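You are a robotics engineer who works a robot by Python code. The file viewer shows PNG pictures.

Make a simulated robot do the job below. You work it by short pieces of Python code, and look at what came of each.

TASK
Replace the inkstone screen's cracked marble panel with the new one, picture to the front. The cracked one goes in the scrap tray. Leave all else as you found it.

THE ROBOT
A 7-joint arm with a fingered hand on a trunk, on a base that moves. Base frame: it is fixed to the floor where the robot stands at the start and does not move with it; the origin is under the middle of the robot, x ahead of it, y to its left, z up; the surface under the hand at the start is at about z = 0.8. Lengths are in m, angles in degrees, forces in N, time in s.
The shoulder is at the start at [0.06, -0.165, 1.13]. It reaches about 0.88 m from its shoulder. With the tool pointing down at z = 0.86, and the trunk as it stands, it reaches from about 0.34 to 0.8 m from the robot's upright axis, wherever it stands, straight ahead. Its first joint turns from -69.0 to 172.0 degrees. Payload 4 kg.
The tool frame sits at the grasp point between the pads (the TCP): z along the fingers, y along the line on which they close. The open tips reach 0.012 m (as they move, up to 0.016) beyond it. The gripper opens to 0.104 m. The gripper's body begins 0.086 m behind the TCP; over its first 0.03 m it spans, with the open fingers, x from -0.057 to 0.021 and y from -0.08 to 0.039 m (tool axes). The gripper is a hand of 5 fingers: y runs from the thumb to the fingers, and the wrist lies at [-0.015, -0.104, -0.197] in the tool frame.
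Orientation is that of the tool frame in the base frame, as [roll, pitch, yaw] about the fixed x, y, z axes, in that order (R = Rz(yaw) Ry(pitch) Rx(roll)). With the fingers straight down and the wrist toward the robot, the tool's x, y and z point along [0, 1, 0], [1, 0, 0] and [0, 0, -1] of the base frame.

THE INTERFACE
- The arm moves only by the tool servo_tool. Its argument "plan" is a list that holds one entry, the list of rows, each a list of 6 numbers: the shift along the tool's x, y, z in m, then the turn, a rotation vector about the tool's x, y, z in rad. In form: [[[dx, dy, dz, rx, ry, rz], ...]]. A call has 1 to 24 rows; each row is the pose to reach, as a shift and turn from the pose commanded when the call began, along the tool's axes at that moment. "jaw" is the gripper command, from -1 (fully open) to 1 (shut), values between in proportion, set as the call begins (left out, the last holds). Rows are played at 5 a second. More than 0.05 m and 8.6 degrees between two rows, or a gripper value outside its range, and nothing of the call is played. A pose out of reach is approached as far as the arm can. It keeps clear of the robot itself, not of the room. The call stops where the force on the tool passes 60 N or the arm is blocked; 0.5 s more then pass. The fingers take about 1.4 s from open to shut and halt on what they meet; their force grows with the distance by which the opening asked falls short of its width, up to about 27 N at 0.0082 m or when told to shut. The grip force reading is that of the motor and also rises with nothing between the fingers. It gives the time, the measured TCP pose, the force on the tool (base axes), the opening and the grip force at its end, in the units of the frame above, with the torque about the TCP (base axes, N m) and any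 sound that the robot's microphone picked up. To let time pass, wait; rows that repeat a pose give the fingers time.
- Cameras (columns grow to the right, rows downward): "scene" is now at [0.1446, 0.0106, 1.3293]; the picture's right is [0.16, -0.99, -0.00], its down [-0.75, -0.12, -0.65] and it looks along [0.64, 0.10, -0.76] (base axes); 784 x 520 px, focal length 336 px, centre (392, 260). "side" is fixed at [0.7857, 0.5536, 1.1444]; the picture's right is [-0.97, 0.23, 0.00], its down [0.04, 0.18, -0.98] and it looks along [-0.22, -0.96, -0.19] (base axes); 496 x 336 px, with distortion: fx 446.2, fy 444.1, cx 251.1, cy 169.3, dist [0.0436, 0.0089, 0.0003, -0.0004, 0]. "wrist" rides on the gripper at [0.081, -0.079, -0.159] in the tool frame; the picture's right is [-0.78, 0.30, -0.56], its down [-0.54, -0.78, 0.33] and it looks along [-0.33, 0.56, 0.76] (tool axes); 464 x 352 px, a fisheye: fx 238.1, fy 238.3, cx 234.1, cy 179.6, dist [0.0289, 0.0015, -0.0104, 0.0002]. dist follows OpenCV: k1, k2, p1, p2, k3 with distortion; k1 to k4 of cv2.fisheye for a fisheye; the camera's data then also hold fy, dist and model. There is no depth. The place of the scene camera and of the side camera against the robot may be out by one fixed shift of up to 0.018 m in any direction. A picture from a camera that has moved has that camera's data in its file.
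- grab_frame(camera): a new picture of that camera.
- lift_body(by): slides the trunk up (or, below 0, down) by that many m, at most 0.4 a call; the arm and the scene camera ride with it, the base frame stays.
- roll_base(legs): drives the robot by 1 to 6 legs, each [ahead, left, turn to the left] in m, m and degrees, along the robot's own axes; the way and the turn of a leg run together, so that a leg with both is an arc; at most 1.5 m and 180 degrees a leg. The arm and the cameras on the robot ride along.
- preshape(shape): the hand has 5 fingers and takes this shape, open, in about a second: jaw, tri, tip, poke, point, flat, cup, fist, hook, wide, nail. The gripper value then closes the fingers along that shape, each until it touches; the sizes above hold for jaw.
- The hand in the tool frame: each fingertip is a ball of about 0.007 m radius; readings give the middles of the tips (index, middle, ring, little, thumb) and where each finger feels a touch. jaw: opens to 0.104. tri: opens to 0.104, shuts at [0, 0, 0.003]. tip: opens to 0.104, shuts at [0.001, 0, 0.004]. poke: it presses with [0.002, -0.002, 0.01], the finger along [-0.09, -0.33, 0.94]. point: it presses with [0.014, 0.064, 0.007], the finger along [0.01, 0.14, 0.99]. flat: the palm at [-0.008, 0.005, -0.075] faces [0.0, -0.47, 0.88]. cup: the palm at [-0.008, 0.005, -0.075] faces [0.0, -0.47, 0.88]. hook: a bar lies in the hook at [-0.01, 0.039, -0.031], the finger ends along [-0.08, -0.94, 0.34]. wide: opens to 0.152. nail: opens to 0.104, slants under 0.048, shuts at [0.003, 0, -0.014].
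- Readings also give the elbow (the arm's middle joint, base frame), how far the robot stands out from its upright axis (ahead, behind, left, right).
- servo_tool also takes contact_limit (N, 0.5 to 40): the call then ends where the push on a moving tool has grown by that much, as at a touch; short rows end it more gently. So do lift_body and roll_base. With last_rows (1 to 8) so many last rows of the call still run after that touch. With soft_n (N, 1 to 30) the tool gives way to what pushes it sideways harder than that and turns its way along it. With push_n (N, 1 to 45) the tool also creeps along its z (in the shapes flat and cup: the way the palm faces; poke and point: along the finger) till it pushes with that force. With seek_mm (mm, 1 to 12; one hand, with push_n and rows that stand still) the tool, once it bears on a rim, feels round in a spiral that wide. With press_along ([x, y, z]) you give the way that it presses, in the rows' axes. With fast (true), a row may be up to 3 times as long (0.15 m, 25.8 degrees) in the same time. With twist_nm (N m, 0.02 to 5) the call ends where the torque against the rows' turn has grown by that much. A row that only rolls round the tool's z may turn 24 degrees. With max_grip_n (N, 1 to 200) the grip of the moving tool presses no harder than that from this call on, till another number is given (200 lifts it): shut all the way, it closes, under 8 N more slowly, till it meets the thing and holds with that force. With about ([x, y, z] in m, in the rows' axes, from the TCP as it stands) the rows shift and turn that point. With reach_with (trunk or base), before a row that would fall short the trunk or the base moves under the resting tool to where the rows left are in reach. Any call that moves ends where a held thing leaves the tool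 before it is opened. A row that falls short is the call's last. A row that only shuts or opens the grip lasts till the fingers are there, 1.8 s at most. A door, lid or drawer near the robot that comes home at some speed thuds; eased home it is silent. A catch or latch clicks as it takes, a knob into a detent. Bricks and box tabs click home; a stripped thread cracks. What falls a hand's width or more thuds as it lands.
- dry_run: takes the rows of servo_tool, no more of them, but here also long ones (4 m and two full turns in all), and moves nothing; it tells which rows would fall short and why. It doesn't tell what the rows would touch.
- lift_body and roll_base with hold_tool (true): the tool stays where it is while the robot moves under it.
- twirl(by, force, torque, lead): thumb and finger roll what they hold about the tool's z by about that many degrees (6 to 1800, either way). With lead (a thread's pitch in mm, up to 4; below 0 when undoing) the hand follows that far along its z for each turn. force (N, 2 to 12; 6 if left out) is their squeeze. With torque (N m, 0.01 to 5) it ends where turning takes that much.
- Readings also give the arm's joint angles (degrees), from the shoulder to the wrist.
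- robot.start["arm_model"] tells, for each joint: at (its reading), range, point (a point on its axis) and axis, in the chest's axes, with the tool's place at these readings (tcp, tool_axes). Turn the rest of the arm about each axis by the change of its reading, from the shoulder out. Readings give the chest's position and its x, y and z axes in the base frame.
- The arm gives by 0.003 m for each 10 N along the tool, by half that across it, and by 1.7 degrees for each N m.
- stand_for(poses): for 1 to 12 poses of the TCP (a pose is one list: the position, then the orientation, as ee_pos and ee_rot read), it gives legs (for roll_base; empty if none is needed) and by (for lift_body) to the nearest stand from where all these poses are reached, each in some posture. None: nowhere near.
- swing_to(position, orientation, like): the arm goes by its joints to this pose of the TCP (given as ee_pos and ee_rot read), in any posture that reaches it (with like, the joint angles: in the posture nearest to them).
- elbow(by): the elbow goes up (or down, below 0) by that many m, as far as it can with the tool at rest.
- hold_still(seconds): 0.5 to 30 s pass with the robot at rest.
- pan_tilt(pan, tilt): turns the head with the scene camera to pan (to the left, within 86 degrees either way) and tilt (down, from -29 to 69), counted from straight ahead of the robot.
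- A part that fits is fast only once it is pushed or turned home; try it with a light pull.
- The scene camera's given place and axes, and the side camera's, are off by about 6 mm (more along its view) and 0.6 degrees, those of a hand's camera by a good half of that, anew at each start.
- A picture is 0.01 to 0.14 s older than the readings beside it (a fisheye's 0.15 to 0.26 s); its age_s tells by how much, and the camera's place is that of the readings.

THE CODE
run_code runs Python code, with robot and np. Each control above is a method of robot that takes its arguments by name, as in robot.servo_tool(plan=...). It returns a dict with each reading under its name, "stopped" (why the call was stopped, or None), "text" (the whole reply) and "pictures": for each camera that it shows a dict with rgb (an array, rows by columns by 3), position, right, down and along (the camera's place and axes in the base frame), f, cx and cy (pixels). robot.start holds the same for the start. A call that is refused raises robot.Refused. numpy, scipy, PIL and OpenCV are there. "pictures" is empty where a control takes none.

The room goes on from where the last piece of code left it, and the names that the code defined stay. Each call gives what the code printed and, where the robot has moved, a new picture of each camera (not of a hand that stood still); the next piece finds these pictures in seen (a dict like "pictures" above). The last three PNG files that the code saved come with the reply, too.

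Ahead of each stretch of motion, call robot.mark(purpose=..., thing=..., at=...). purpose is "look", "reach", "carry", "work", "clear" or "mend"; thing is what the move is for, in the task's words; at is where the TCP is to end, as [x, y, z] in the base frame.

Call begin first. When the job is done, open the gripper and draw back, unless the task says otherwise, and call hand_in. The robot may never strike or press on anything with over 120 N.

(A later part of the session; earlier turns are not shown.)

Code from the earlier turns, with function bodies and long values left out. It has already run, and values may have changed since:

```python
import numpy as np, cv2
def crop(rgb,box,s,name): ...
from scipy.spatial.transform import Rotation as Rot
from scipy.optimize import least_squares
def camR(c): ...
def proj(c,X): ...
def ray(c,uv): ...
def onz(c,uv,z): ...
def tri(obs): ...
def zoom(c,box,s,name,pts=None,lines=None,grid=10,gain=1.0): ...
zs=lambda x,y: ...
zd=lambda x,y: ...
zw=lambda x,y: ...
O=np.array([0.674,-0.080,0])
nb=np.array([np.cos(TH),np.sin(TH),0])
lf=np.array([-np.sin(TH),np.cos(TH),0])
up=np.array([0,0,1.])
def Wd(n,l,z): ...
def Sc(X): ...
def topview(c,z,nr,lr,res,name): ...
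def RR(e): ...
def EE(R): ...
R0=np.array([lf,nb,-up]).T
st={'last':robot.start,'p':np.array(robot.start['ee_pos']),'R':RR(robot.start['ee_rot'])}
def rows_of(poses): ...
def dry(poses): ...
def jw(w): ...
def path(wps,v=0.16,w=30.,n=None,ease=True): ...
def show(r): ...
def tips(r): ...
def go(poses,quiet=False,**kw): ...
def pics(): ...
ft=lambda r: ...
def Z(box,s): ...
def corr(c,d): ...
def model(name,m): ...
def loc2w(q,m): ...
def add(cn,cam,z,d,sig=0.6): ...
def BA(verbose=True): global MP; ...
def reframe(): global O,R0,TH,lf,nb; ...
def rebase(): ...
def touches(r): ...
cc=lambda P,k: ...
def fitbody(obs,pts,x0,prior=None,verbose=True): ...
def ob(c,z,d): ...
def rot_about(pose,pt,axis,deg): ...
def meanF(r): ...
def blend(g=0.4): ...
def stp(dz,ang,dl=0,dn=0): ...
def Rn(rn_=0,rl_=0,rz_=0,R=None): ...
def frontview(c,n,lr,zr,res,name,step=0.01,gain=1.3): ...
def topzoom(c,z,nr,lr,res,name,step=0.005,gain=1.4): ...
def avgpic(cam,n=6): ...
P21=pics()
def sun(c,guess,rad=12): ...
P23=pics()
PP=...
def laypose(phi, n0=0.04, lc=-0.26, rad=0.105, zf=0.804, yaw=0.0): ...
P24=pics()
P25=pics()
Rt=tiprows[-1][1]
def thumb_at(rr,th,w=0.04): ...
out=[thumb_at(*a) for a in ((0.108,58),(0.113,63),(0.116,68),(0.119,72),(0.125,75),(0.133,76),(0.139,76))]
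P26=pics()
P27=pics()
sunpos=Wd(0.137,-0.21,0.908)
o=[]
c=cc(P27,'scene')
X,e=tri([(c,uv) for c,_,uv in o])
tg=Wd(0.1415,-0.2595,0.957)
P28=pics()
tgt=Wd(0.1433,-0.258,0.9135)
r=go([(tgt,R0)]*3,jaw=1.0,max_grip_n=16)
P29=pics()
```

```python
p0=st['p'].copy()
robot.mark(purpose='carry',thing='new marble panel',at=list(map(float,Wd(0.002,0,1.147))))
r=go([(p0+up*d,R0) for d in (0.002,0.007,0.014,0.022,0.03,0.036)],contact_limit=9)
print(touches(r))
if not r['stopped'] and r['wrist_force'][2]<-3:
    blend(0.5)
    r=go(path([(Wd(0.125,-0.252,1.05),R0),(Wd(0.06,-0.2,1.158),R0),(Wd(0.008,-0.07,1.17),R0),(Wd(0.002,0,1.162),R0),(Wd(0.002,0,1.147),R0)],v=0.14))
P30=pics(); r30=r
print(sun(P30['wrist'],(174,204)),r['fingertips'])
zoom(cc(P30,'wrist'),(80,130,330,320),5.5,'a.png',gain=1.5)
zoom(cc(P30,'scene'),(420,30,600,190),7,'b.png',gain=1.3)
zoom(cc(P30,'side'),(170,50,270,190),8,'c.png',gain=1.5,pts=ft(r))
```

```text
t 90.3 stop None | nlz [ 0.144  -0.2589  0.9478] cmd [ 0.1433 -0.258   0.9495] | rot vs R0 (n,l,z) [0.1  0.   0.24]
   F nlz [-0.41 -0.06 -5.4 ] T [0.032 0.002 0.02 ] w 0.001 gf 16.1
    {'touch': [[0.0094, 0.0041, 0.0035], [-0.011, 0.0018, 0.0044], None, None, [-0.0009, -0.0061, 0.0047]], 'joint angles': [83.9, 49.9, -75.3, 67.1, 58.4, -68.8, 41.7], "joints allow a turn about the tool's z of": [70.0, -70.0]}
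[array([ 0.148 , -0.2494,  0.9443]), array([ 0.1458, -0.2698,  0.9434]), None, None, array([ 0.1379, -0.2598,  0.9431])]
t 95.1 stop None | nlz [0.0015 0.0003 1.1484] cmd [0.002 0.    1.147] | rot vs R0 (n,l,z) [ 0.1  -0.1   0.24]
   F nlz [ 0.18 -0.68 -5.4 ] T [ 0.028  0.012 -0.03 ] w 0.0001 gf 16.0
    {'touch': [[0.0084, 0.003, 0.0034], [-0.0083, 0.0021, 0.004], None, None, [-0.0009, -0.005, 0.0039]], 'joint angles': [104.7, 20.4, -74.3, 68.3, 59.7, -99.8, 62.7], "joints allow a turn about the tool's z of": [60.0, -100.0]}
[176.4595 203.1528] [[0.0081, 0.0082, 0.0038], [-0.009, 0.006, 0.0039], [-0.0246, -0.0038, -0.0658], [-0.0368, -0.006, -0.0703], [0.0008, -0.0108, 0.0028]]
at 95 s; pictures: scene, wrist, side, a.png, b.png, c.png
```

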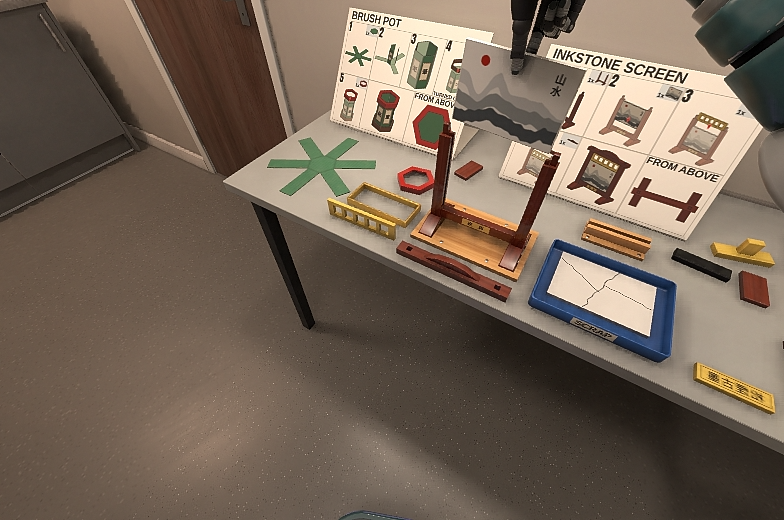

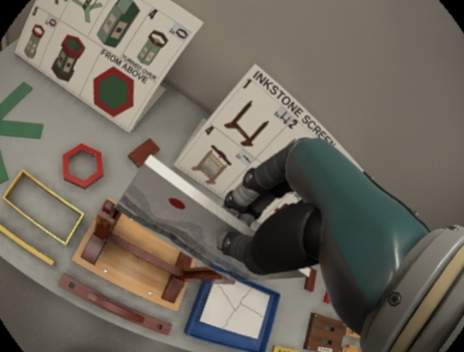

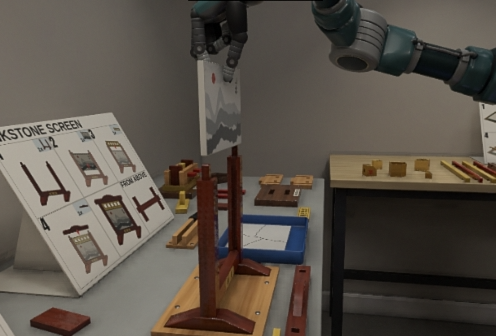

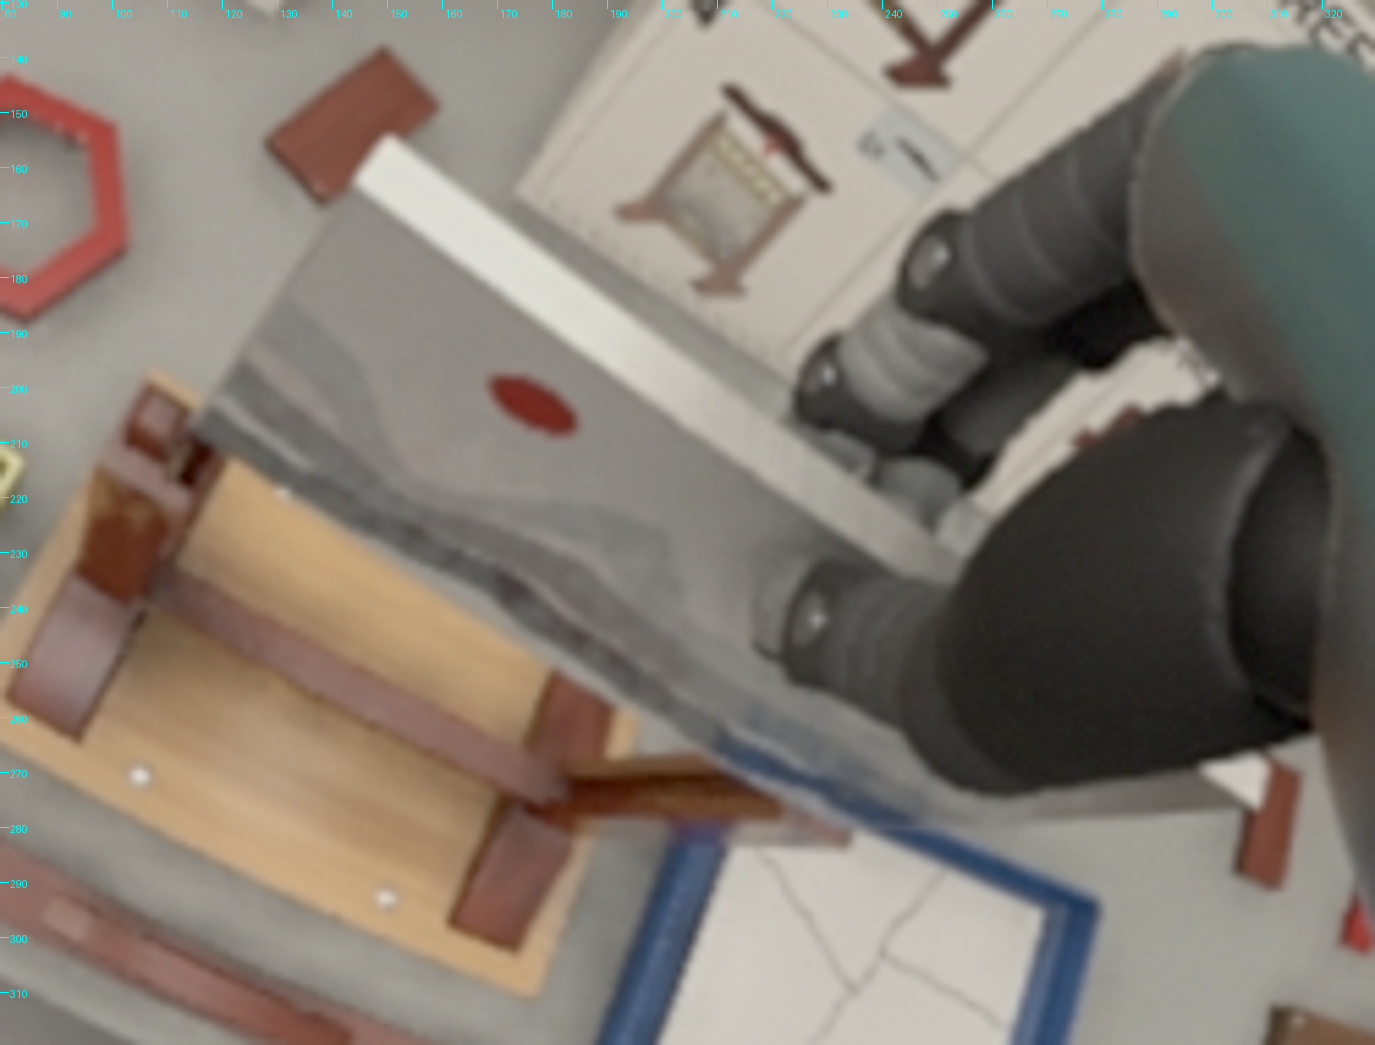

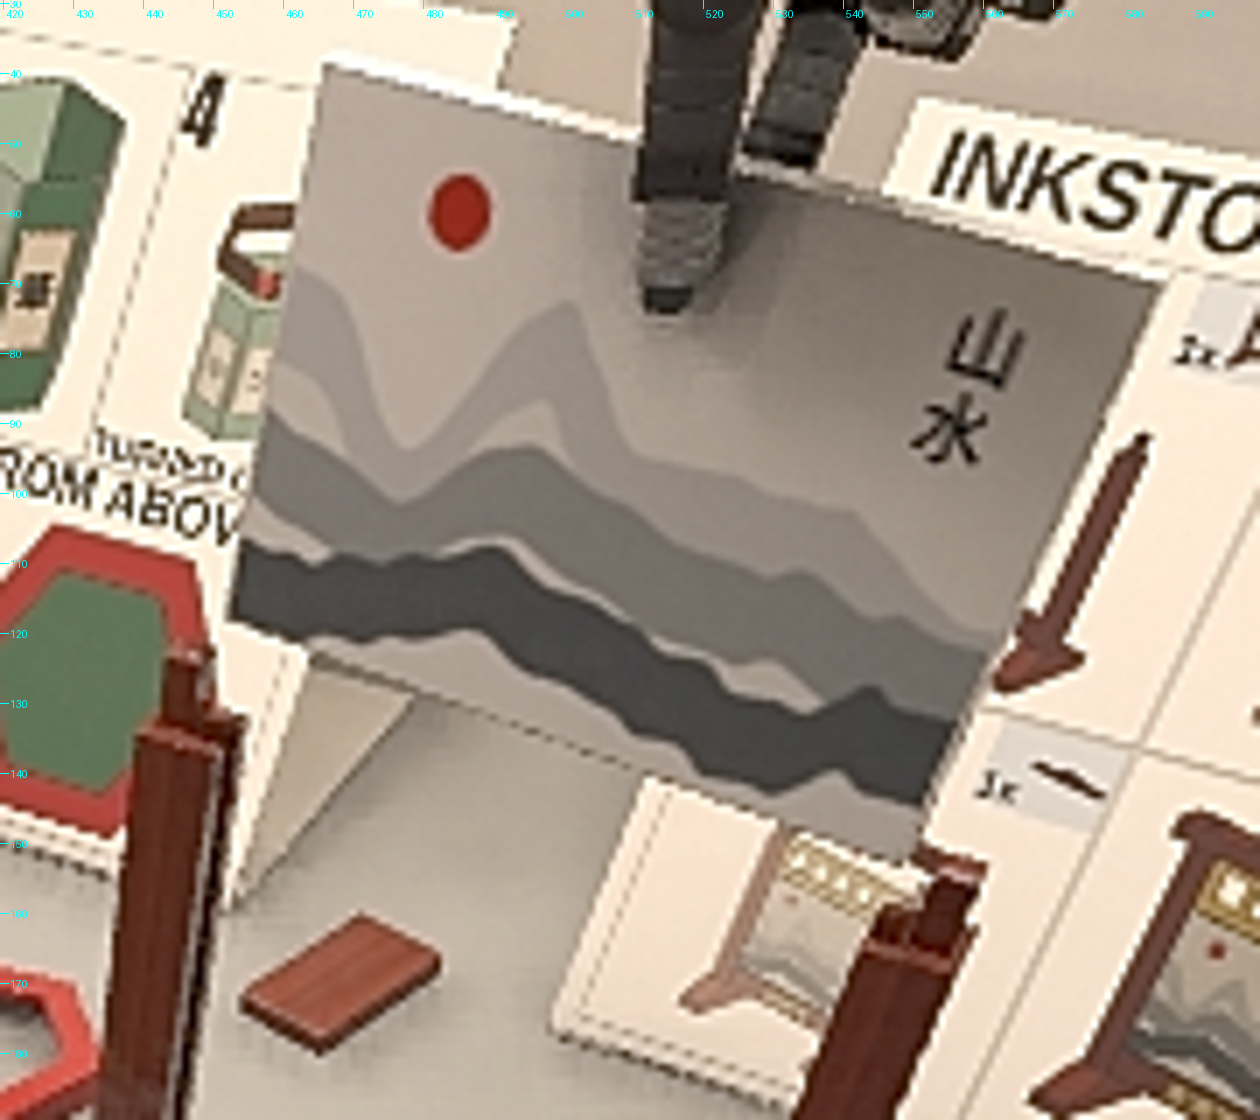

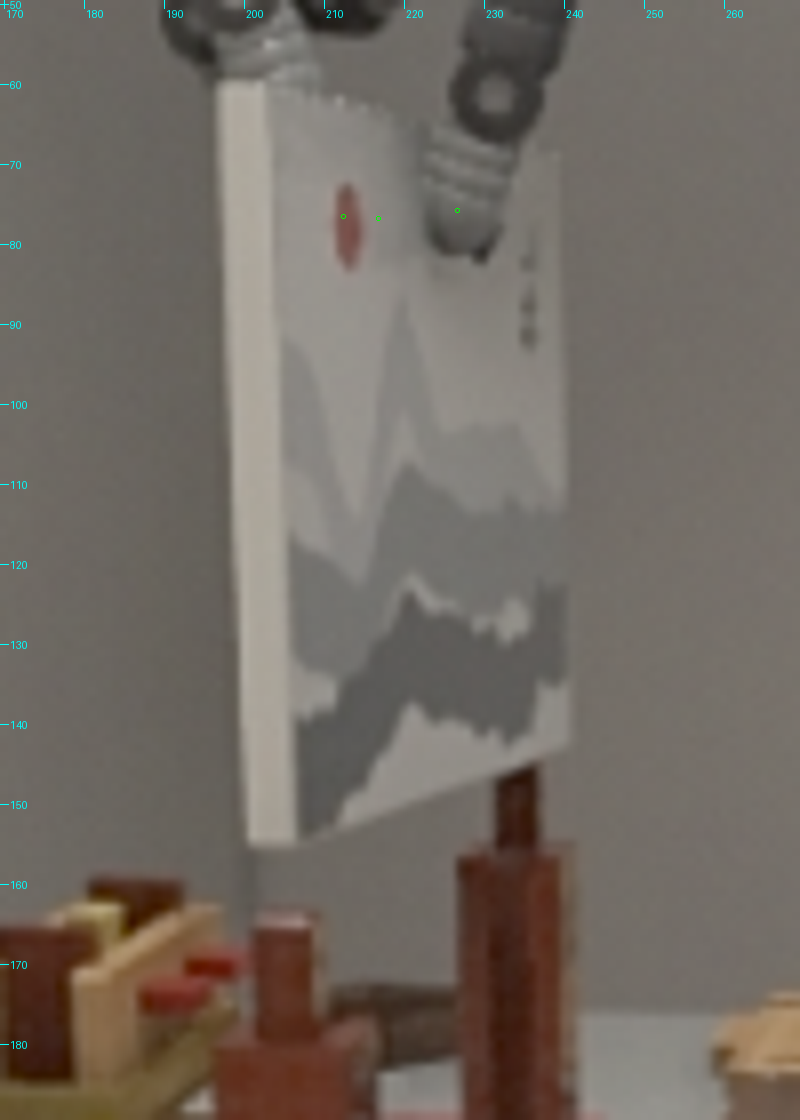

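```python
from scipy.ndimage import map_coordinates, gaussian_filter
from matplotlib.path import Path as MPath
```

```text
Traceback (most recent call last):
  File "code51", line 3, in <module>
    from matplotlib.path import Path as MPath
ModuleNotFoundError: No module named 'matplotlib'
at 95 s; pictures: none, as the robot has not moved
```

```python
from scipy.ndimage import map_coordinates, gaussian_filter
Bm=np.array([nb,lf,up]).T
def L2W(q): return O+np.atleast_2d(q)@Bm.T
def W2L(X): return (np.atleast_2d(X)-O)@Bm
def body(x,q): return x[:3]+Rot.from_rotvec(x[3:6],degrees=True).apply(np.atleast_2d(q))
def unbody(x,q): return Rot.from_rotvec(x[3:6],degrees=True).inv().apply(np.atleast_2d(q)-x[:3])
def box_edges(lo,hi,step=0.005,trim=0.003):
    lo,hi=np.array(lo,float),np.array(hi,float); out=[]
    for a in range(3):
        b,c=[i for i in range(3) if i!=a]; Ln=hi[a]-lo[a]; tr=min(trim,Ln*0.3)
        ts=np.linspace(lo[a]+tr,hi[a]-tr,max(2,int((Ln-2*tr)/step)+1))
        for vb in (lo[b],hi[b]):
            for vc in (lo[c],hi[c]):
                for t in ts:
                    p=np.zeros(3); p[a]=t;p[b]=vb;p[c]=vc; d=np.zeros(3); d[a]=1; out.append(np.r_[p,d])
    return np.array(out)
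def hit(o,P,lo,hi,eps=0.0004):
    lo=np.array(lo)+eps; hi=np.array(hi)-eps; d=P-o; d=np.where(np.abs(d)<1e-9,1e-9,d)
    t1=(lo-o)/d; t2=(hi-o)/d; tn=np.minimum(t1,t2).max(1); tf=np.maximum(t1,t2).min(1)
    return (tn<tf)&(tn<1)&(tf>0)
G=dict(pn=0.011,pi=0.081,po=0.103,pz=1.0155,tn=0.005,ti=0.0895,to=0.0995,tz=1.033)
def frame_boxes():
    g=G; bx=[]
    for s in (1,-1):
        a,b=sorted((s*g['pi'],s*g['po'])); bx.append(((-g['pn'],a,0.83),(g['pn'],b,g['pz'])))
        a,b=sorted((s*g['ti'],s*g['to'])); bx.append(((-g['tn'],a,g['pz']),(g['tn'],b,g['tz'])))
    return bx
HANDW=np.array([(212,238),(212,205),(222,185),(243,160),(290,135),(464,135),(464,352),(322,352),(322,268),(300,272),(262,281),(240,274),(222,262),(212,252)],np.float32)
def inhand(uv): return np.array([cv2.pointPolygonTest(HANDW,(float(u),float(v)),False)>=0 for u,v in uv])
def find_edges(c,Q,Dv,rng=2.5,minG=5):
    uv=proj(c,L2W(Q)); t=proj(c,L2W(Q+Dv*0.001))-uv; ln=np.linalg.norm(t,axis=1); t/=ln[:,None]; nrm=np.c_[-t[:,1],t[:,0]]
    s=np.arange(-rng-1,rng+1.01,0.25); im=c['rgb'].astype(float); prof=0
    for k in (-1.,0,1.):
        pts=uv[:,None,:]+s[None,:,None]*nrm[:,None,:]+k*t[:,None,:]
        prof=prof+np.stack([map_coordinates(im[...,i],[pts[...,1],pts[...,0]],order=3,mode='nearest') for i in range(3)],-1)/3
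    g=np.linalg.norm(prof[:,4:]-prof[:,:-4],axis=-1); s2=s[2:-2]
    gw=g*np.exp(-0.5*(s2/rng)**2); i=gw[:,1:-1].argmax(1)+1; ar=np.arange(len(i))
    for _ in range(3):
        i=np.clip(i+(g[ar,i+1]>g[ar,i]).astype(int)-((g[ar,i-1]>g[ar,i])&(g[ar,i+1]<=g[ar,i])).astype(int),1,len(s2)-2)
    a,b,cc_=g[ar,i-1],g[ar,i],g[ar,i+1]; off=s2[i]+0.25*np.clip(0.5*(a-cc_)/np.minimum(a-2*b+cc_,-1e-6),-1,1)
    H,Wd_=im.shape[:2]
    ok=(b>minG)&(b>=a)&(b>=cc_)&(np.abs(off)<rng)&(ln>0.12)&(uv[:,0]>3)&(uv[:,0]<Wd_-4)&(uv[:,1]>3)&(uv[:,1]<H-4)
    return ok,uv+off[:,None]*nrm,nrm,np.minimum(1,b/25)
def visible(cn,c,Q,boxes,r=None):
    o=W2L(c['position'])[0]; ok=np.ones(len(Q),bool)
    for x,(lo,hi) in boxes: ok&=~hit(unbody(x,o)[0],unbody(x,Q),lo,hi)
    if cn=='wrist': ok&=~inhand(proj(c,L2W(Q)))
    elif r is not None:
        Rr_=RR(r['ee_rot']); pe=np.array(r['ee_pos']); oo=(np.array(c['position'])-pe)@Rr_; QQ=(L2W(Q)-pe)@Rr_
        ok&=~hit(oo,QQ,(-0.012,-0.04,-0.12),(0.012,-0.004,0.013))&~hit(oo,QQ,(-0.02,0.006,-0.12),(0.02,0.04,0.013))
    return ok
I0=np.zeros(6)
def register(P,r,held=None,names=('scene','wrist','side'),zmin=0.9):
    """correct each picture's camera by the posts that it shows"""
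    out={}; fb=frame_boxes(); E=np.vstack([box_edges(lo,hi,0.004,0.002) for lo,hi in fb]); E=E[E[:,2]>zmin]
    E=E[~((np.abs(E[:,2]-G['pz'])<1e-6)&(np.abs(np.abs(E[:,1])-G['pi'])<1e-6))]
    E=E[np.abs(E[:,2]-G['tz'])>1e-6]
    boxes=[(I0,b) for b in fb]+([held] if held else [])
    for cn in names:
        c0=cc(P,cn); d=np.zeros(6); sg=np.r_[[.0007]*3,[.003]*3] if cn!='side' else np.r_[[1e-4]*3,[.002]*2,.0005]
        for rng in (3,1.8):
            c=corr(c0,d); v=visible(cn,c,E[:,:3],boxes,r); e=E[v]; ok,m,nr,w=find_edges(c,e[:,:3],e[:,3:],rng); X=L2W(e[ok,:3]); m,nr,w=m[ok],nr[ok],w[ok]
            s=least_squares(lambda d:np.r_[((proj(corr(c0,d),X)-m)*nr).sum(1)*w/0.5,3*d/sg],d,x_scale=1e-3,loss='cauchy'); d=s.x
        out[cn]=corr(c0,d); out[cn]['shift']=proj(out[cn],Wd(0,0,1.015))[0]-proj(c0,Wd(0,0,1.015))[0]
    return out
def fit_box(Cs,r,x0,lo,hi,rngs=(3,2,1.5),frame=True,extra=(),wts=None):
    E=box_edges(lo,hi,0.004,0.003); x=np.array(x0,float)
    for rng in rngs:
        data=[]
        for cn,c in Cs.items():
            Q=body(x,E[:,:3]); Dv=Rot.from_rotvec(x[3:6],degrees=True).apply(E[:,3:])
            v=visible(cn,c,Q,([(I0,b) for b in frame_boxes()] if frame else [])+[(x,(lo,hi))]+[(x,b) for b in extra],r)
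            if v.sum()<3: continue
            ok,m,nr,w=find_edges(c,Q[v],Dv[v],rng); data.append((c,E[v][ok,:3],m[ok],nr[ok],w[ok]))
        s=least_squares(lambda x:np.concatenate([((proj(c,L2W(body(x,q)))-m)*nr).sum(1)*w/0.4 for c,q,m,nr,w in data]),x,x_scale=[1e-3]*3+[.5]*3,loss='cauchy'); x=s.x
    print('pose',x,'n',[len(d[1]) for d in data],'med err',np.median(np.abs(s.fun))*0.4)
    return x
def overlay(cn,c,box,s,name,held=None,gain=1.4,r=None):
    bs=[(I0,b) for b in frame_boxes()]+([held] if held else []); pts=[]
    for x,(lo,hi) in bs:
        Q=body(x,box_edges(lo,hi,0.004,0.0)[:,:3]); pts.append(Q[visible(cn,c,Q,bs,r)])
    zoom(c,box,s,name,pts=L2W(np.vstack(pts)),gain=gain)
zs_=Z((420,30),7); zd_=Z((170,50),8); zw_=Z((80,130),5.5)
o=ob(cc(P30,'wrist'),zw_,{'FL':(354,183),'BL':(391,132),'FLb':(194,432),'sun':(532,404),'FR':(1257,808)})
o+=ob(cc(P30,'scene'),zs_,{'FL':(325,66),'FLb':(228,617),'FR':(1163,286),'FRb':(903,865),'sun':(460,212)})
o+=ob(cc(P30,'side'),zd_,{'BL':(217,82),'FL':(267,82),'BLb':(249,846),'FLb':(298,846),'sun':(347,226),'FRb':(571,745)})
x,f=fitbody(o,PP,[0,0,1.04,0,0,-4])
PB=((-0.004,-0.0865,0),(0.004,0.0865,0.12))
Cs=register(P30,r30,(x,PB)); print({k:v['shift'] for k,v in Cs.items()})
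x=fit_box(Cs,r30,x,*PB); xp30=x
print(body(x,[(0,0.0865,0),(0,-0.0865,0)]))
overlay('wrist',Cs['wrist'],(80,130,330,320),5.5,'a.png',(x,PB),r=r30)
overlay('scene',Cs['scene'],(420,30,600,190),7,'b.png',(x,PB),r=r30)
overlay('side',Cs['side'],(170,50,270,190),8,'c.png',(x,PB),r=r30)
```

```text
pose [-0.0025  0.0029  1.0411  2.1497  1.2989 -3.4211] sd [0.0004 0.0003 0.0003 0.1563 0.2193 0.2067]
[[0.5, -0.7], [0.1, 0.2], [-0.5, -1.7], [0.5, -0.1], [1.0, 0.7], [-1.7, -1.1], [-2.0, 0.5], [0.8, -0.6], [0.3, 0.6], [-1.1, 0.3], [0.4, 0.2], [0.4, -0.1], [0.2, 1.1], [0.1, 1.1], [0.2, 0.3], [-0.6, 0.5]]
{'scene': array([-0.2866, -0.3307]), 'wrist': array([-1.0556, -0.3494]), 'side': array([ 0.3177, -0.0488])}
pose [-0.0019  0.0014  1.0414  2.0244  1.1398 -3.9708] n [187, 150, 143] med err 0.2609139045306536
[[ 0.0041  0.0876  1.0443]
 [-0.008  -0.0849  1.0384]]
at 95 s; pictures: a.png, b.png, c.png
```

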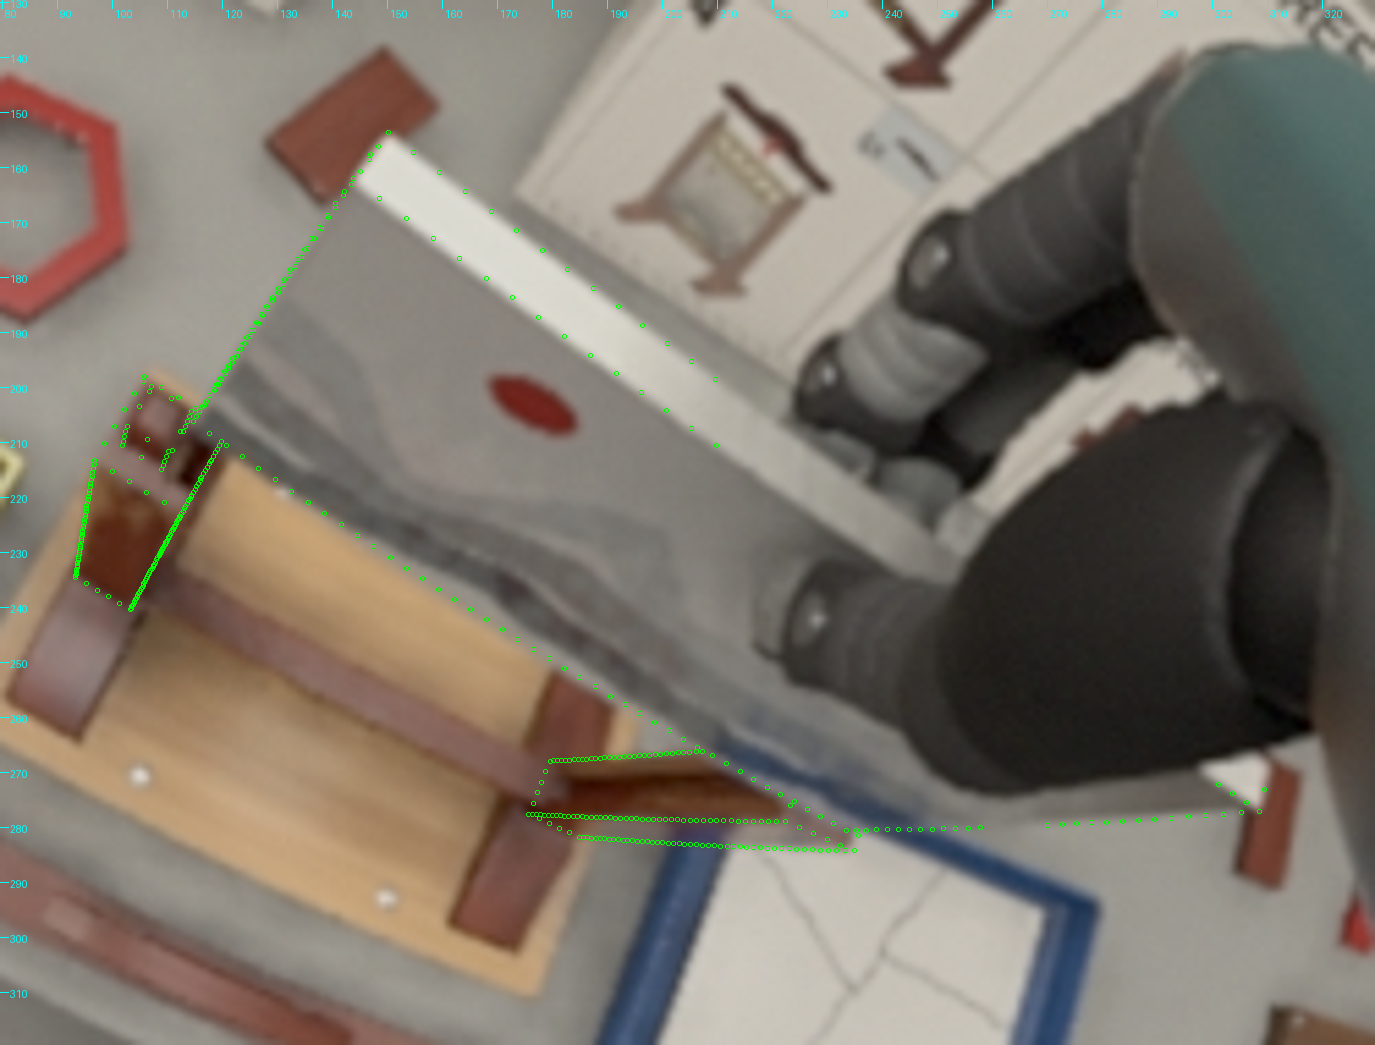

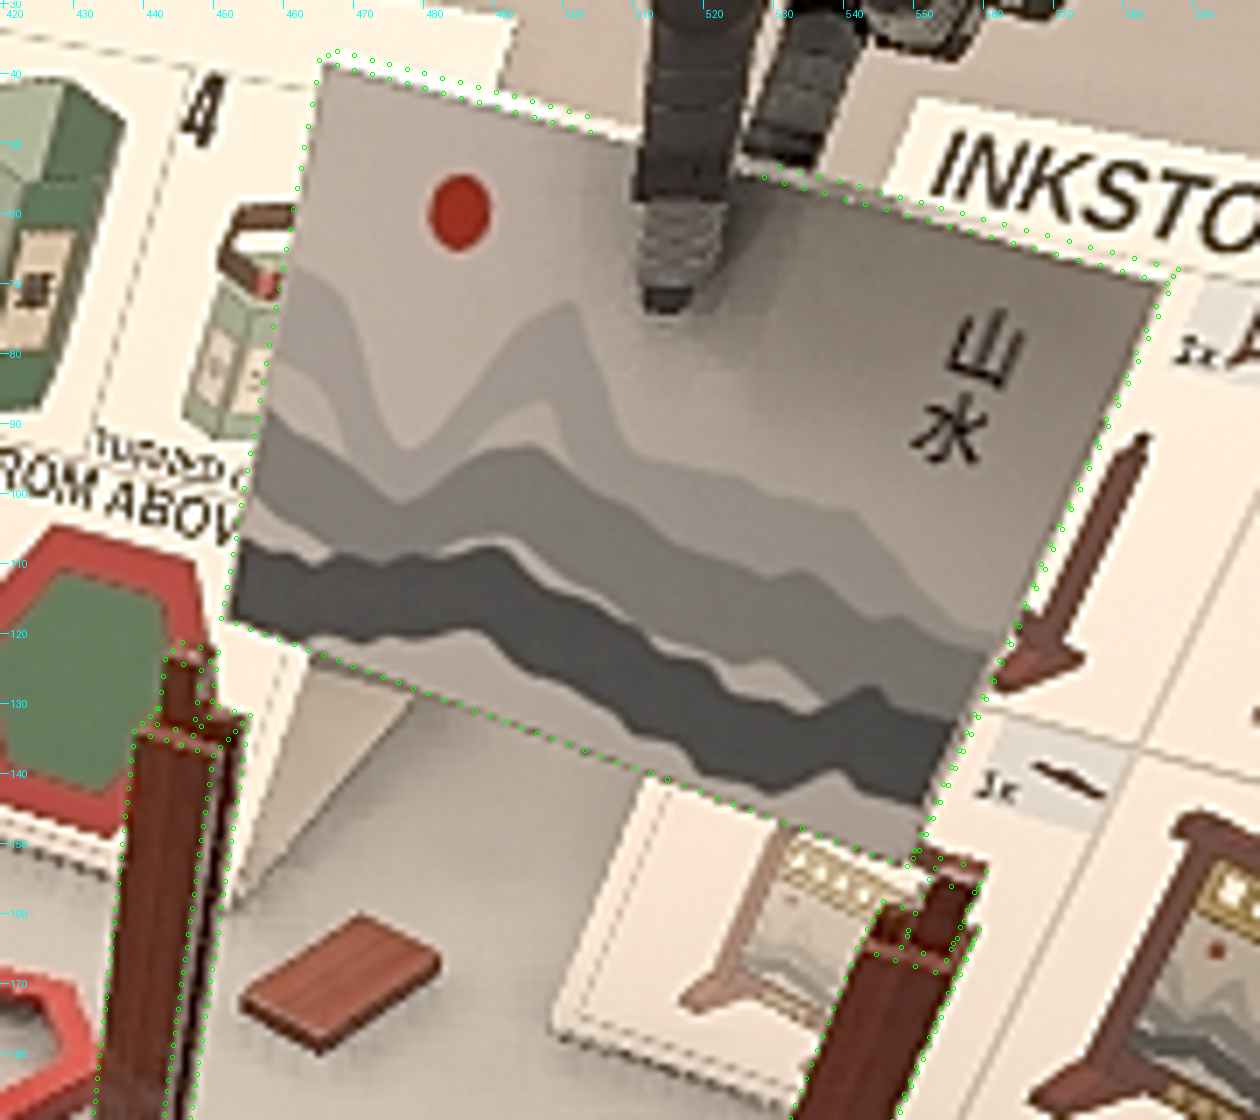

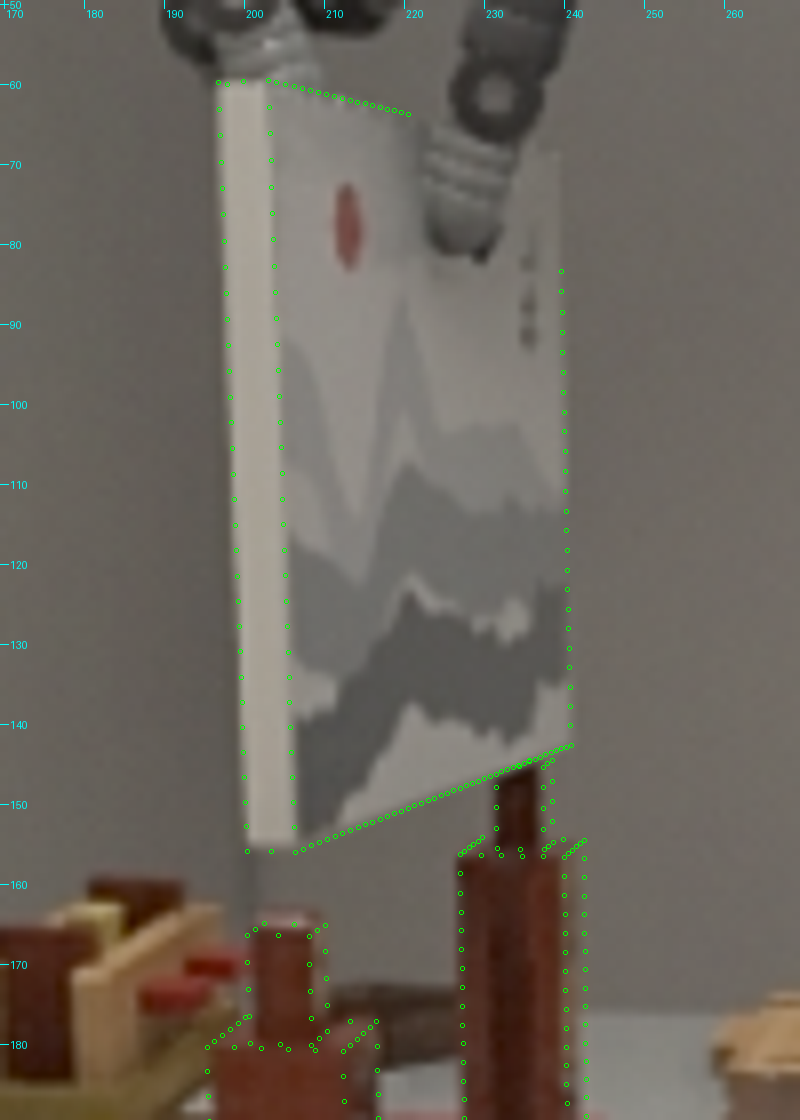

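```python
def hand_for(x_now,x_goal,pose=None):
    p,R=pose if pose else (st['p'],st['R'])
    Q=Bm@(Rot.from_rotvec(x_goal[3:6],degrees=True)*Rot.from_rotvec(x_now[3:6],degrees=True).inv()).as_matrix()@Bm.T
    return (L2W(x_goal[:3])[0]+Q@(p-L2W(x_now[:3])[0]),Q@R)
def via(x_now,steps):
    """steps: (share of the correction, height)"""
    out=[]
    for u,z in steps:
        g=x_now*(1-u); g[2]=z; out.append(hand_for(x_now,g))
    return out
rows=via(xp30,[(0.25,1.041),(0.6,1.040),(0.9,1.038),(1,1.035),(1,1.030),(1,1.025),(1,1.021)])
robot.mark(purpose='carry',thing='new marble panel',at=list(map(float,rows[-1][0]-up*0.17)))
r=go(rows,contact_limit=3)
P31=pics(); r31=r
x=np.array([0,0,1.021,0,0,0.])
Cs=register(P31,r31,(x,PB)); print({k:v['shift'] for k,v in Cs.items()})
x=fit_box(Cs,r31,x,*PB,rngs=(4,3,2,1.5)); xp31=x
print(body(x,[(0,0.0865,0),(0,-0.0865,0)]))
overlay('wrist',Cs['wrist'],(80,130,330,320),5.5,'a.png',(x,PB),r=r31)
zoom(Cs['scene'],(425,105,585,185),8,'b.png',gain=1.4)
overlay('side',Cs['side'],(180,120,260,200),12,'c.png',(x,PB),r=r31)
```

```text
t 97.0 stop None | nlz [0.0019 0.0018 1.1269] cmd [0.0018 0.0026 1.1267] | rot vs R0 (n,l,z) [-2.16 -1.17  3.66]
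   F nlz [ 0.28  0.12 -4.  ] T [-0.009 -0.004 -0.01 ] w 0.0002 gf 16.5
    {'touch': [[0.0076, 0.0029, 0.0042], [-0.007, 0.0023, 0.0038], None, None, [-0.0007, -0.006, 0.004]], 'joint angles': [103.4, 21.4, -76.3, 71.1, 59.3, -97.5, 61.2], "joints allow a turn about the tool's z of": [60.0, -100.0]}
{'scene': array([-0.2576, -0.5433]), 'wrist': array([-0.6939,  1.1097]), 'side': array([ 0.3703, -0.4329])}
pose [-0.0008  0.002   1.0197  0.0354  0.5071 -1.1138] n [173, 132, 158] med err 0.21296018182902954
[[ 0.0009  0.0885  1.0198]
 [-0.0025 -0.0845  1.0197]]
at 97 s; pictures: scene, wrist, side, a.png, b.png, c.png
```

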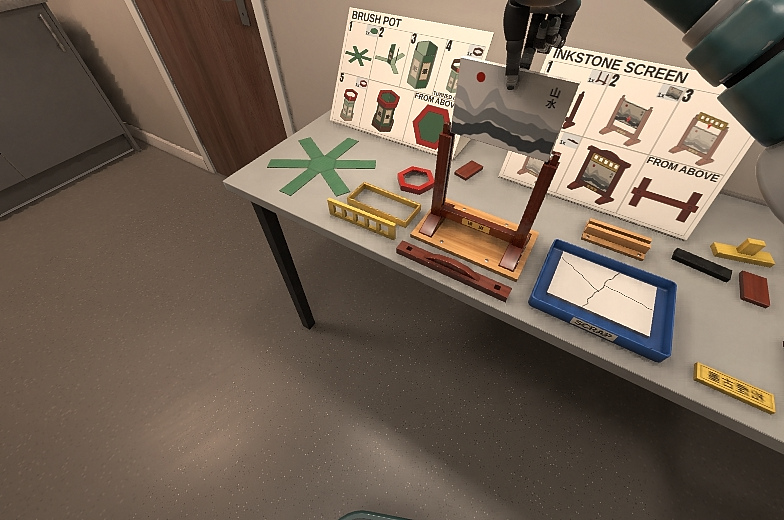

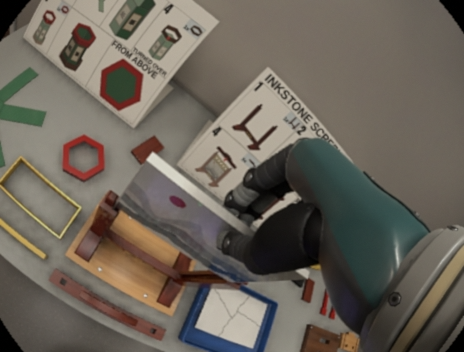

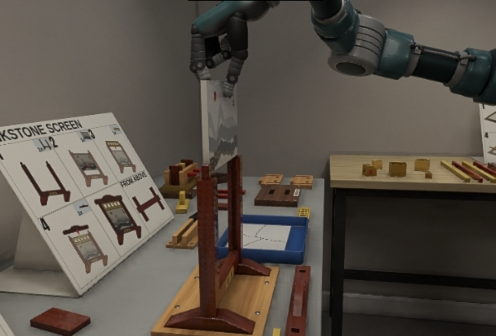

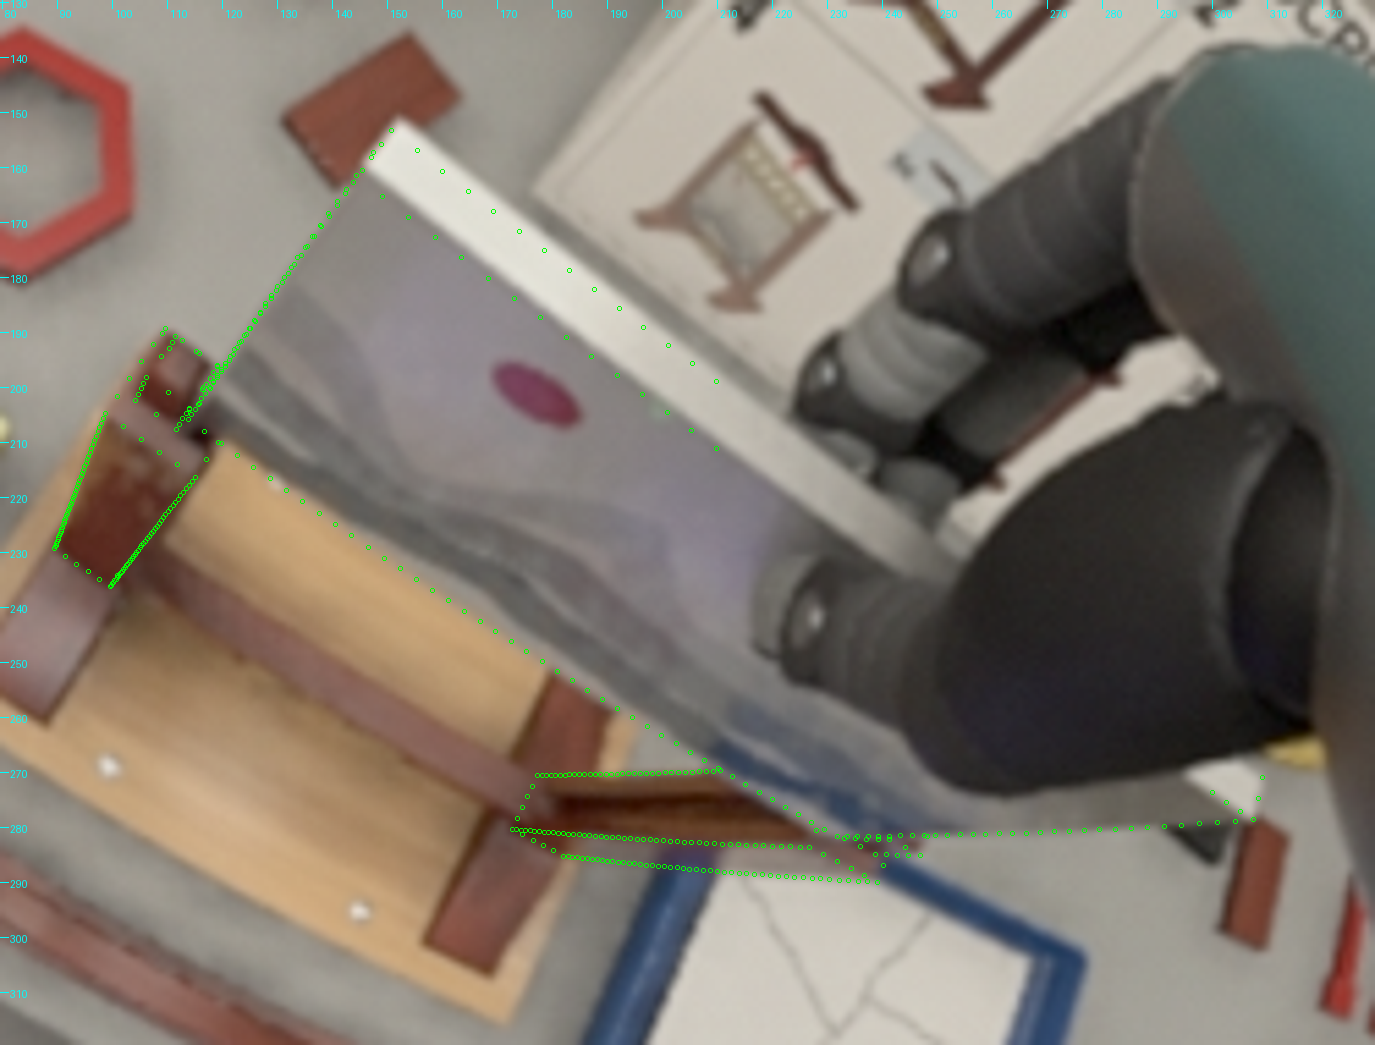

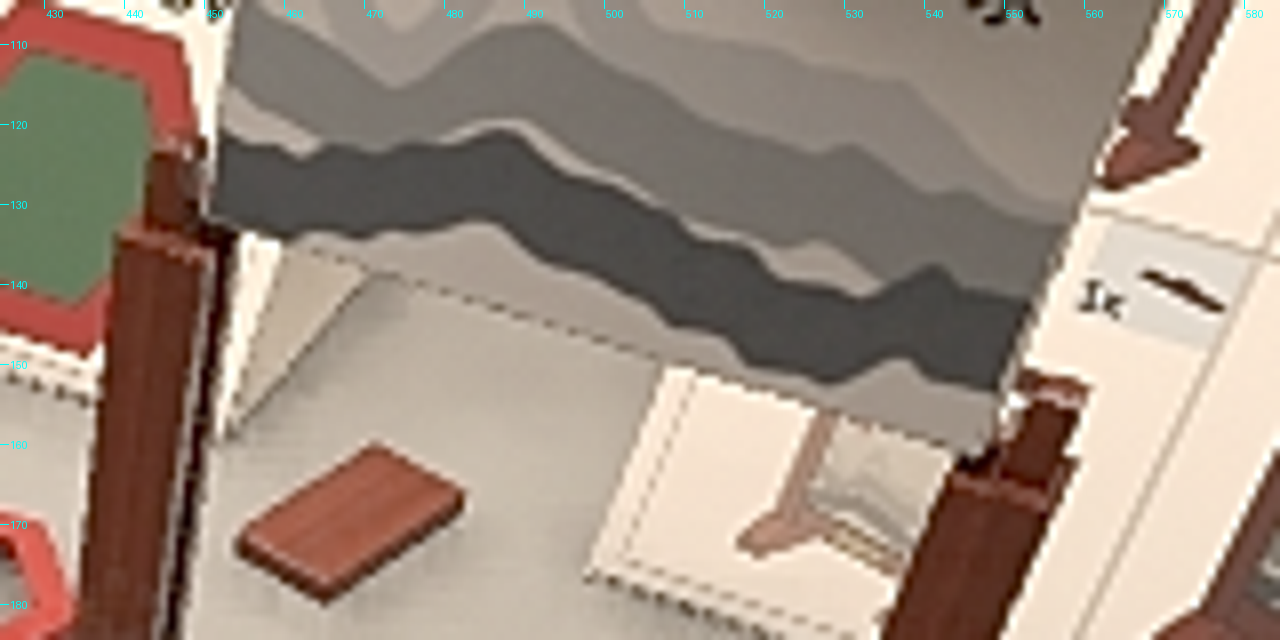

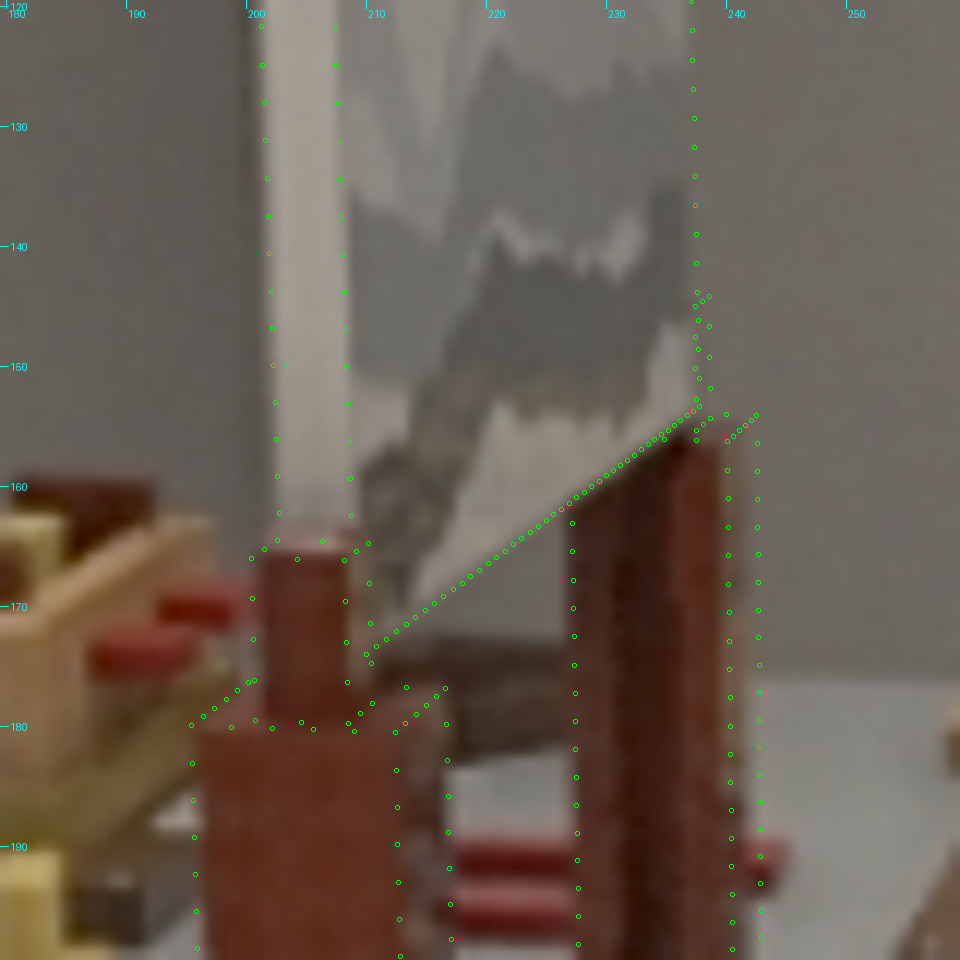

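```python
P31['wrist']=avgpic('wrist',8); P31['scene']=avgpic('scene',4)
c=cc(P31,'wrist'); print(Sc(c['position']))
topzoom(c,1.018,(-0.025,0.035),(0.05,0.115),0.00006,'a.png',gain=1.6)
topzoom(cc(P23,'wrist'),1.018,(-0.025,0.035),(0.05,0.115),0.00006,'b.png',gain=1.6)
frontview(Cs['scene'],-0.0045,(-0.12,0.12),(0.99,1.07),0.00017,'c.png')
```

```text
[-0.0817  0.0853  1.278 ]
at 97 s; pictures: a.png, b.png, c.png
```

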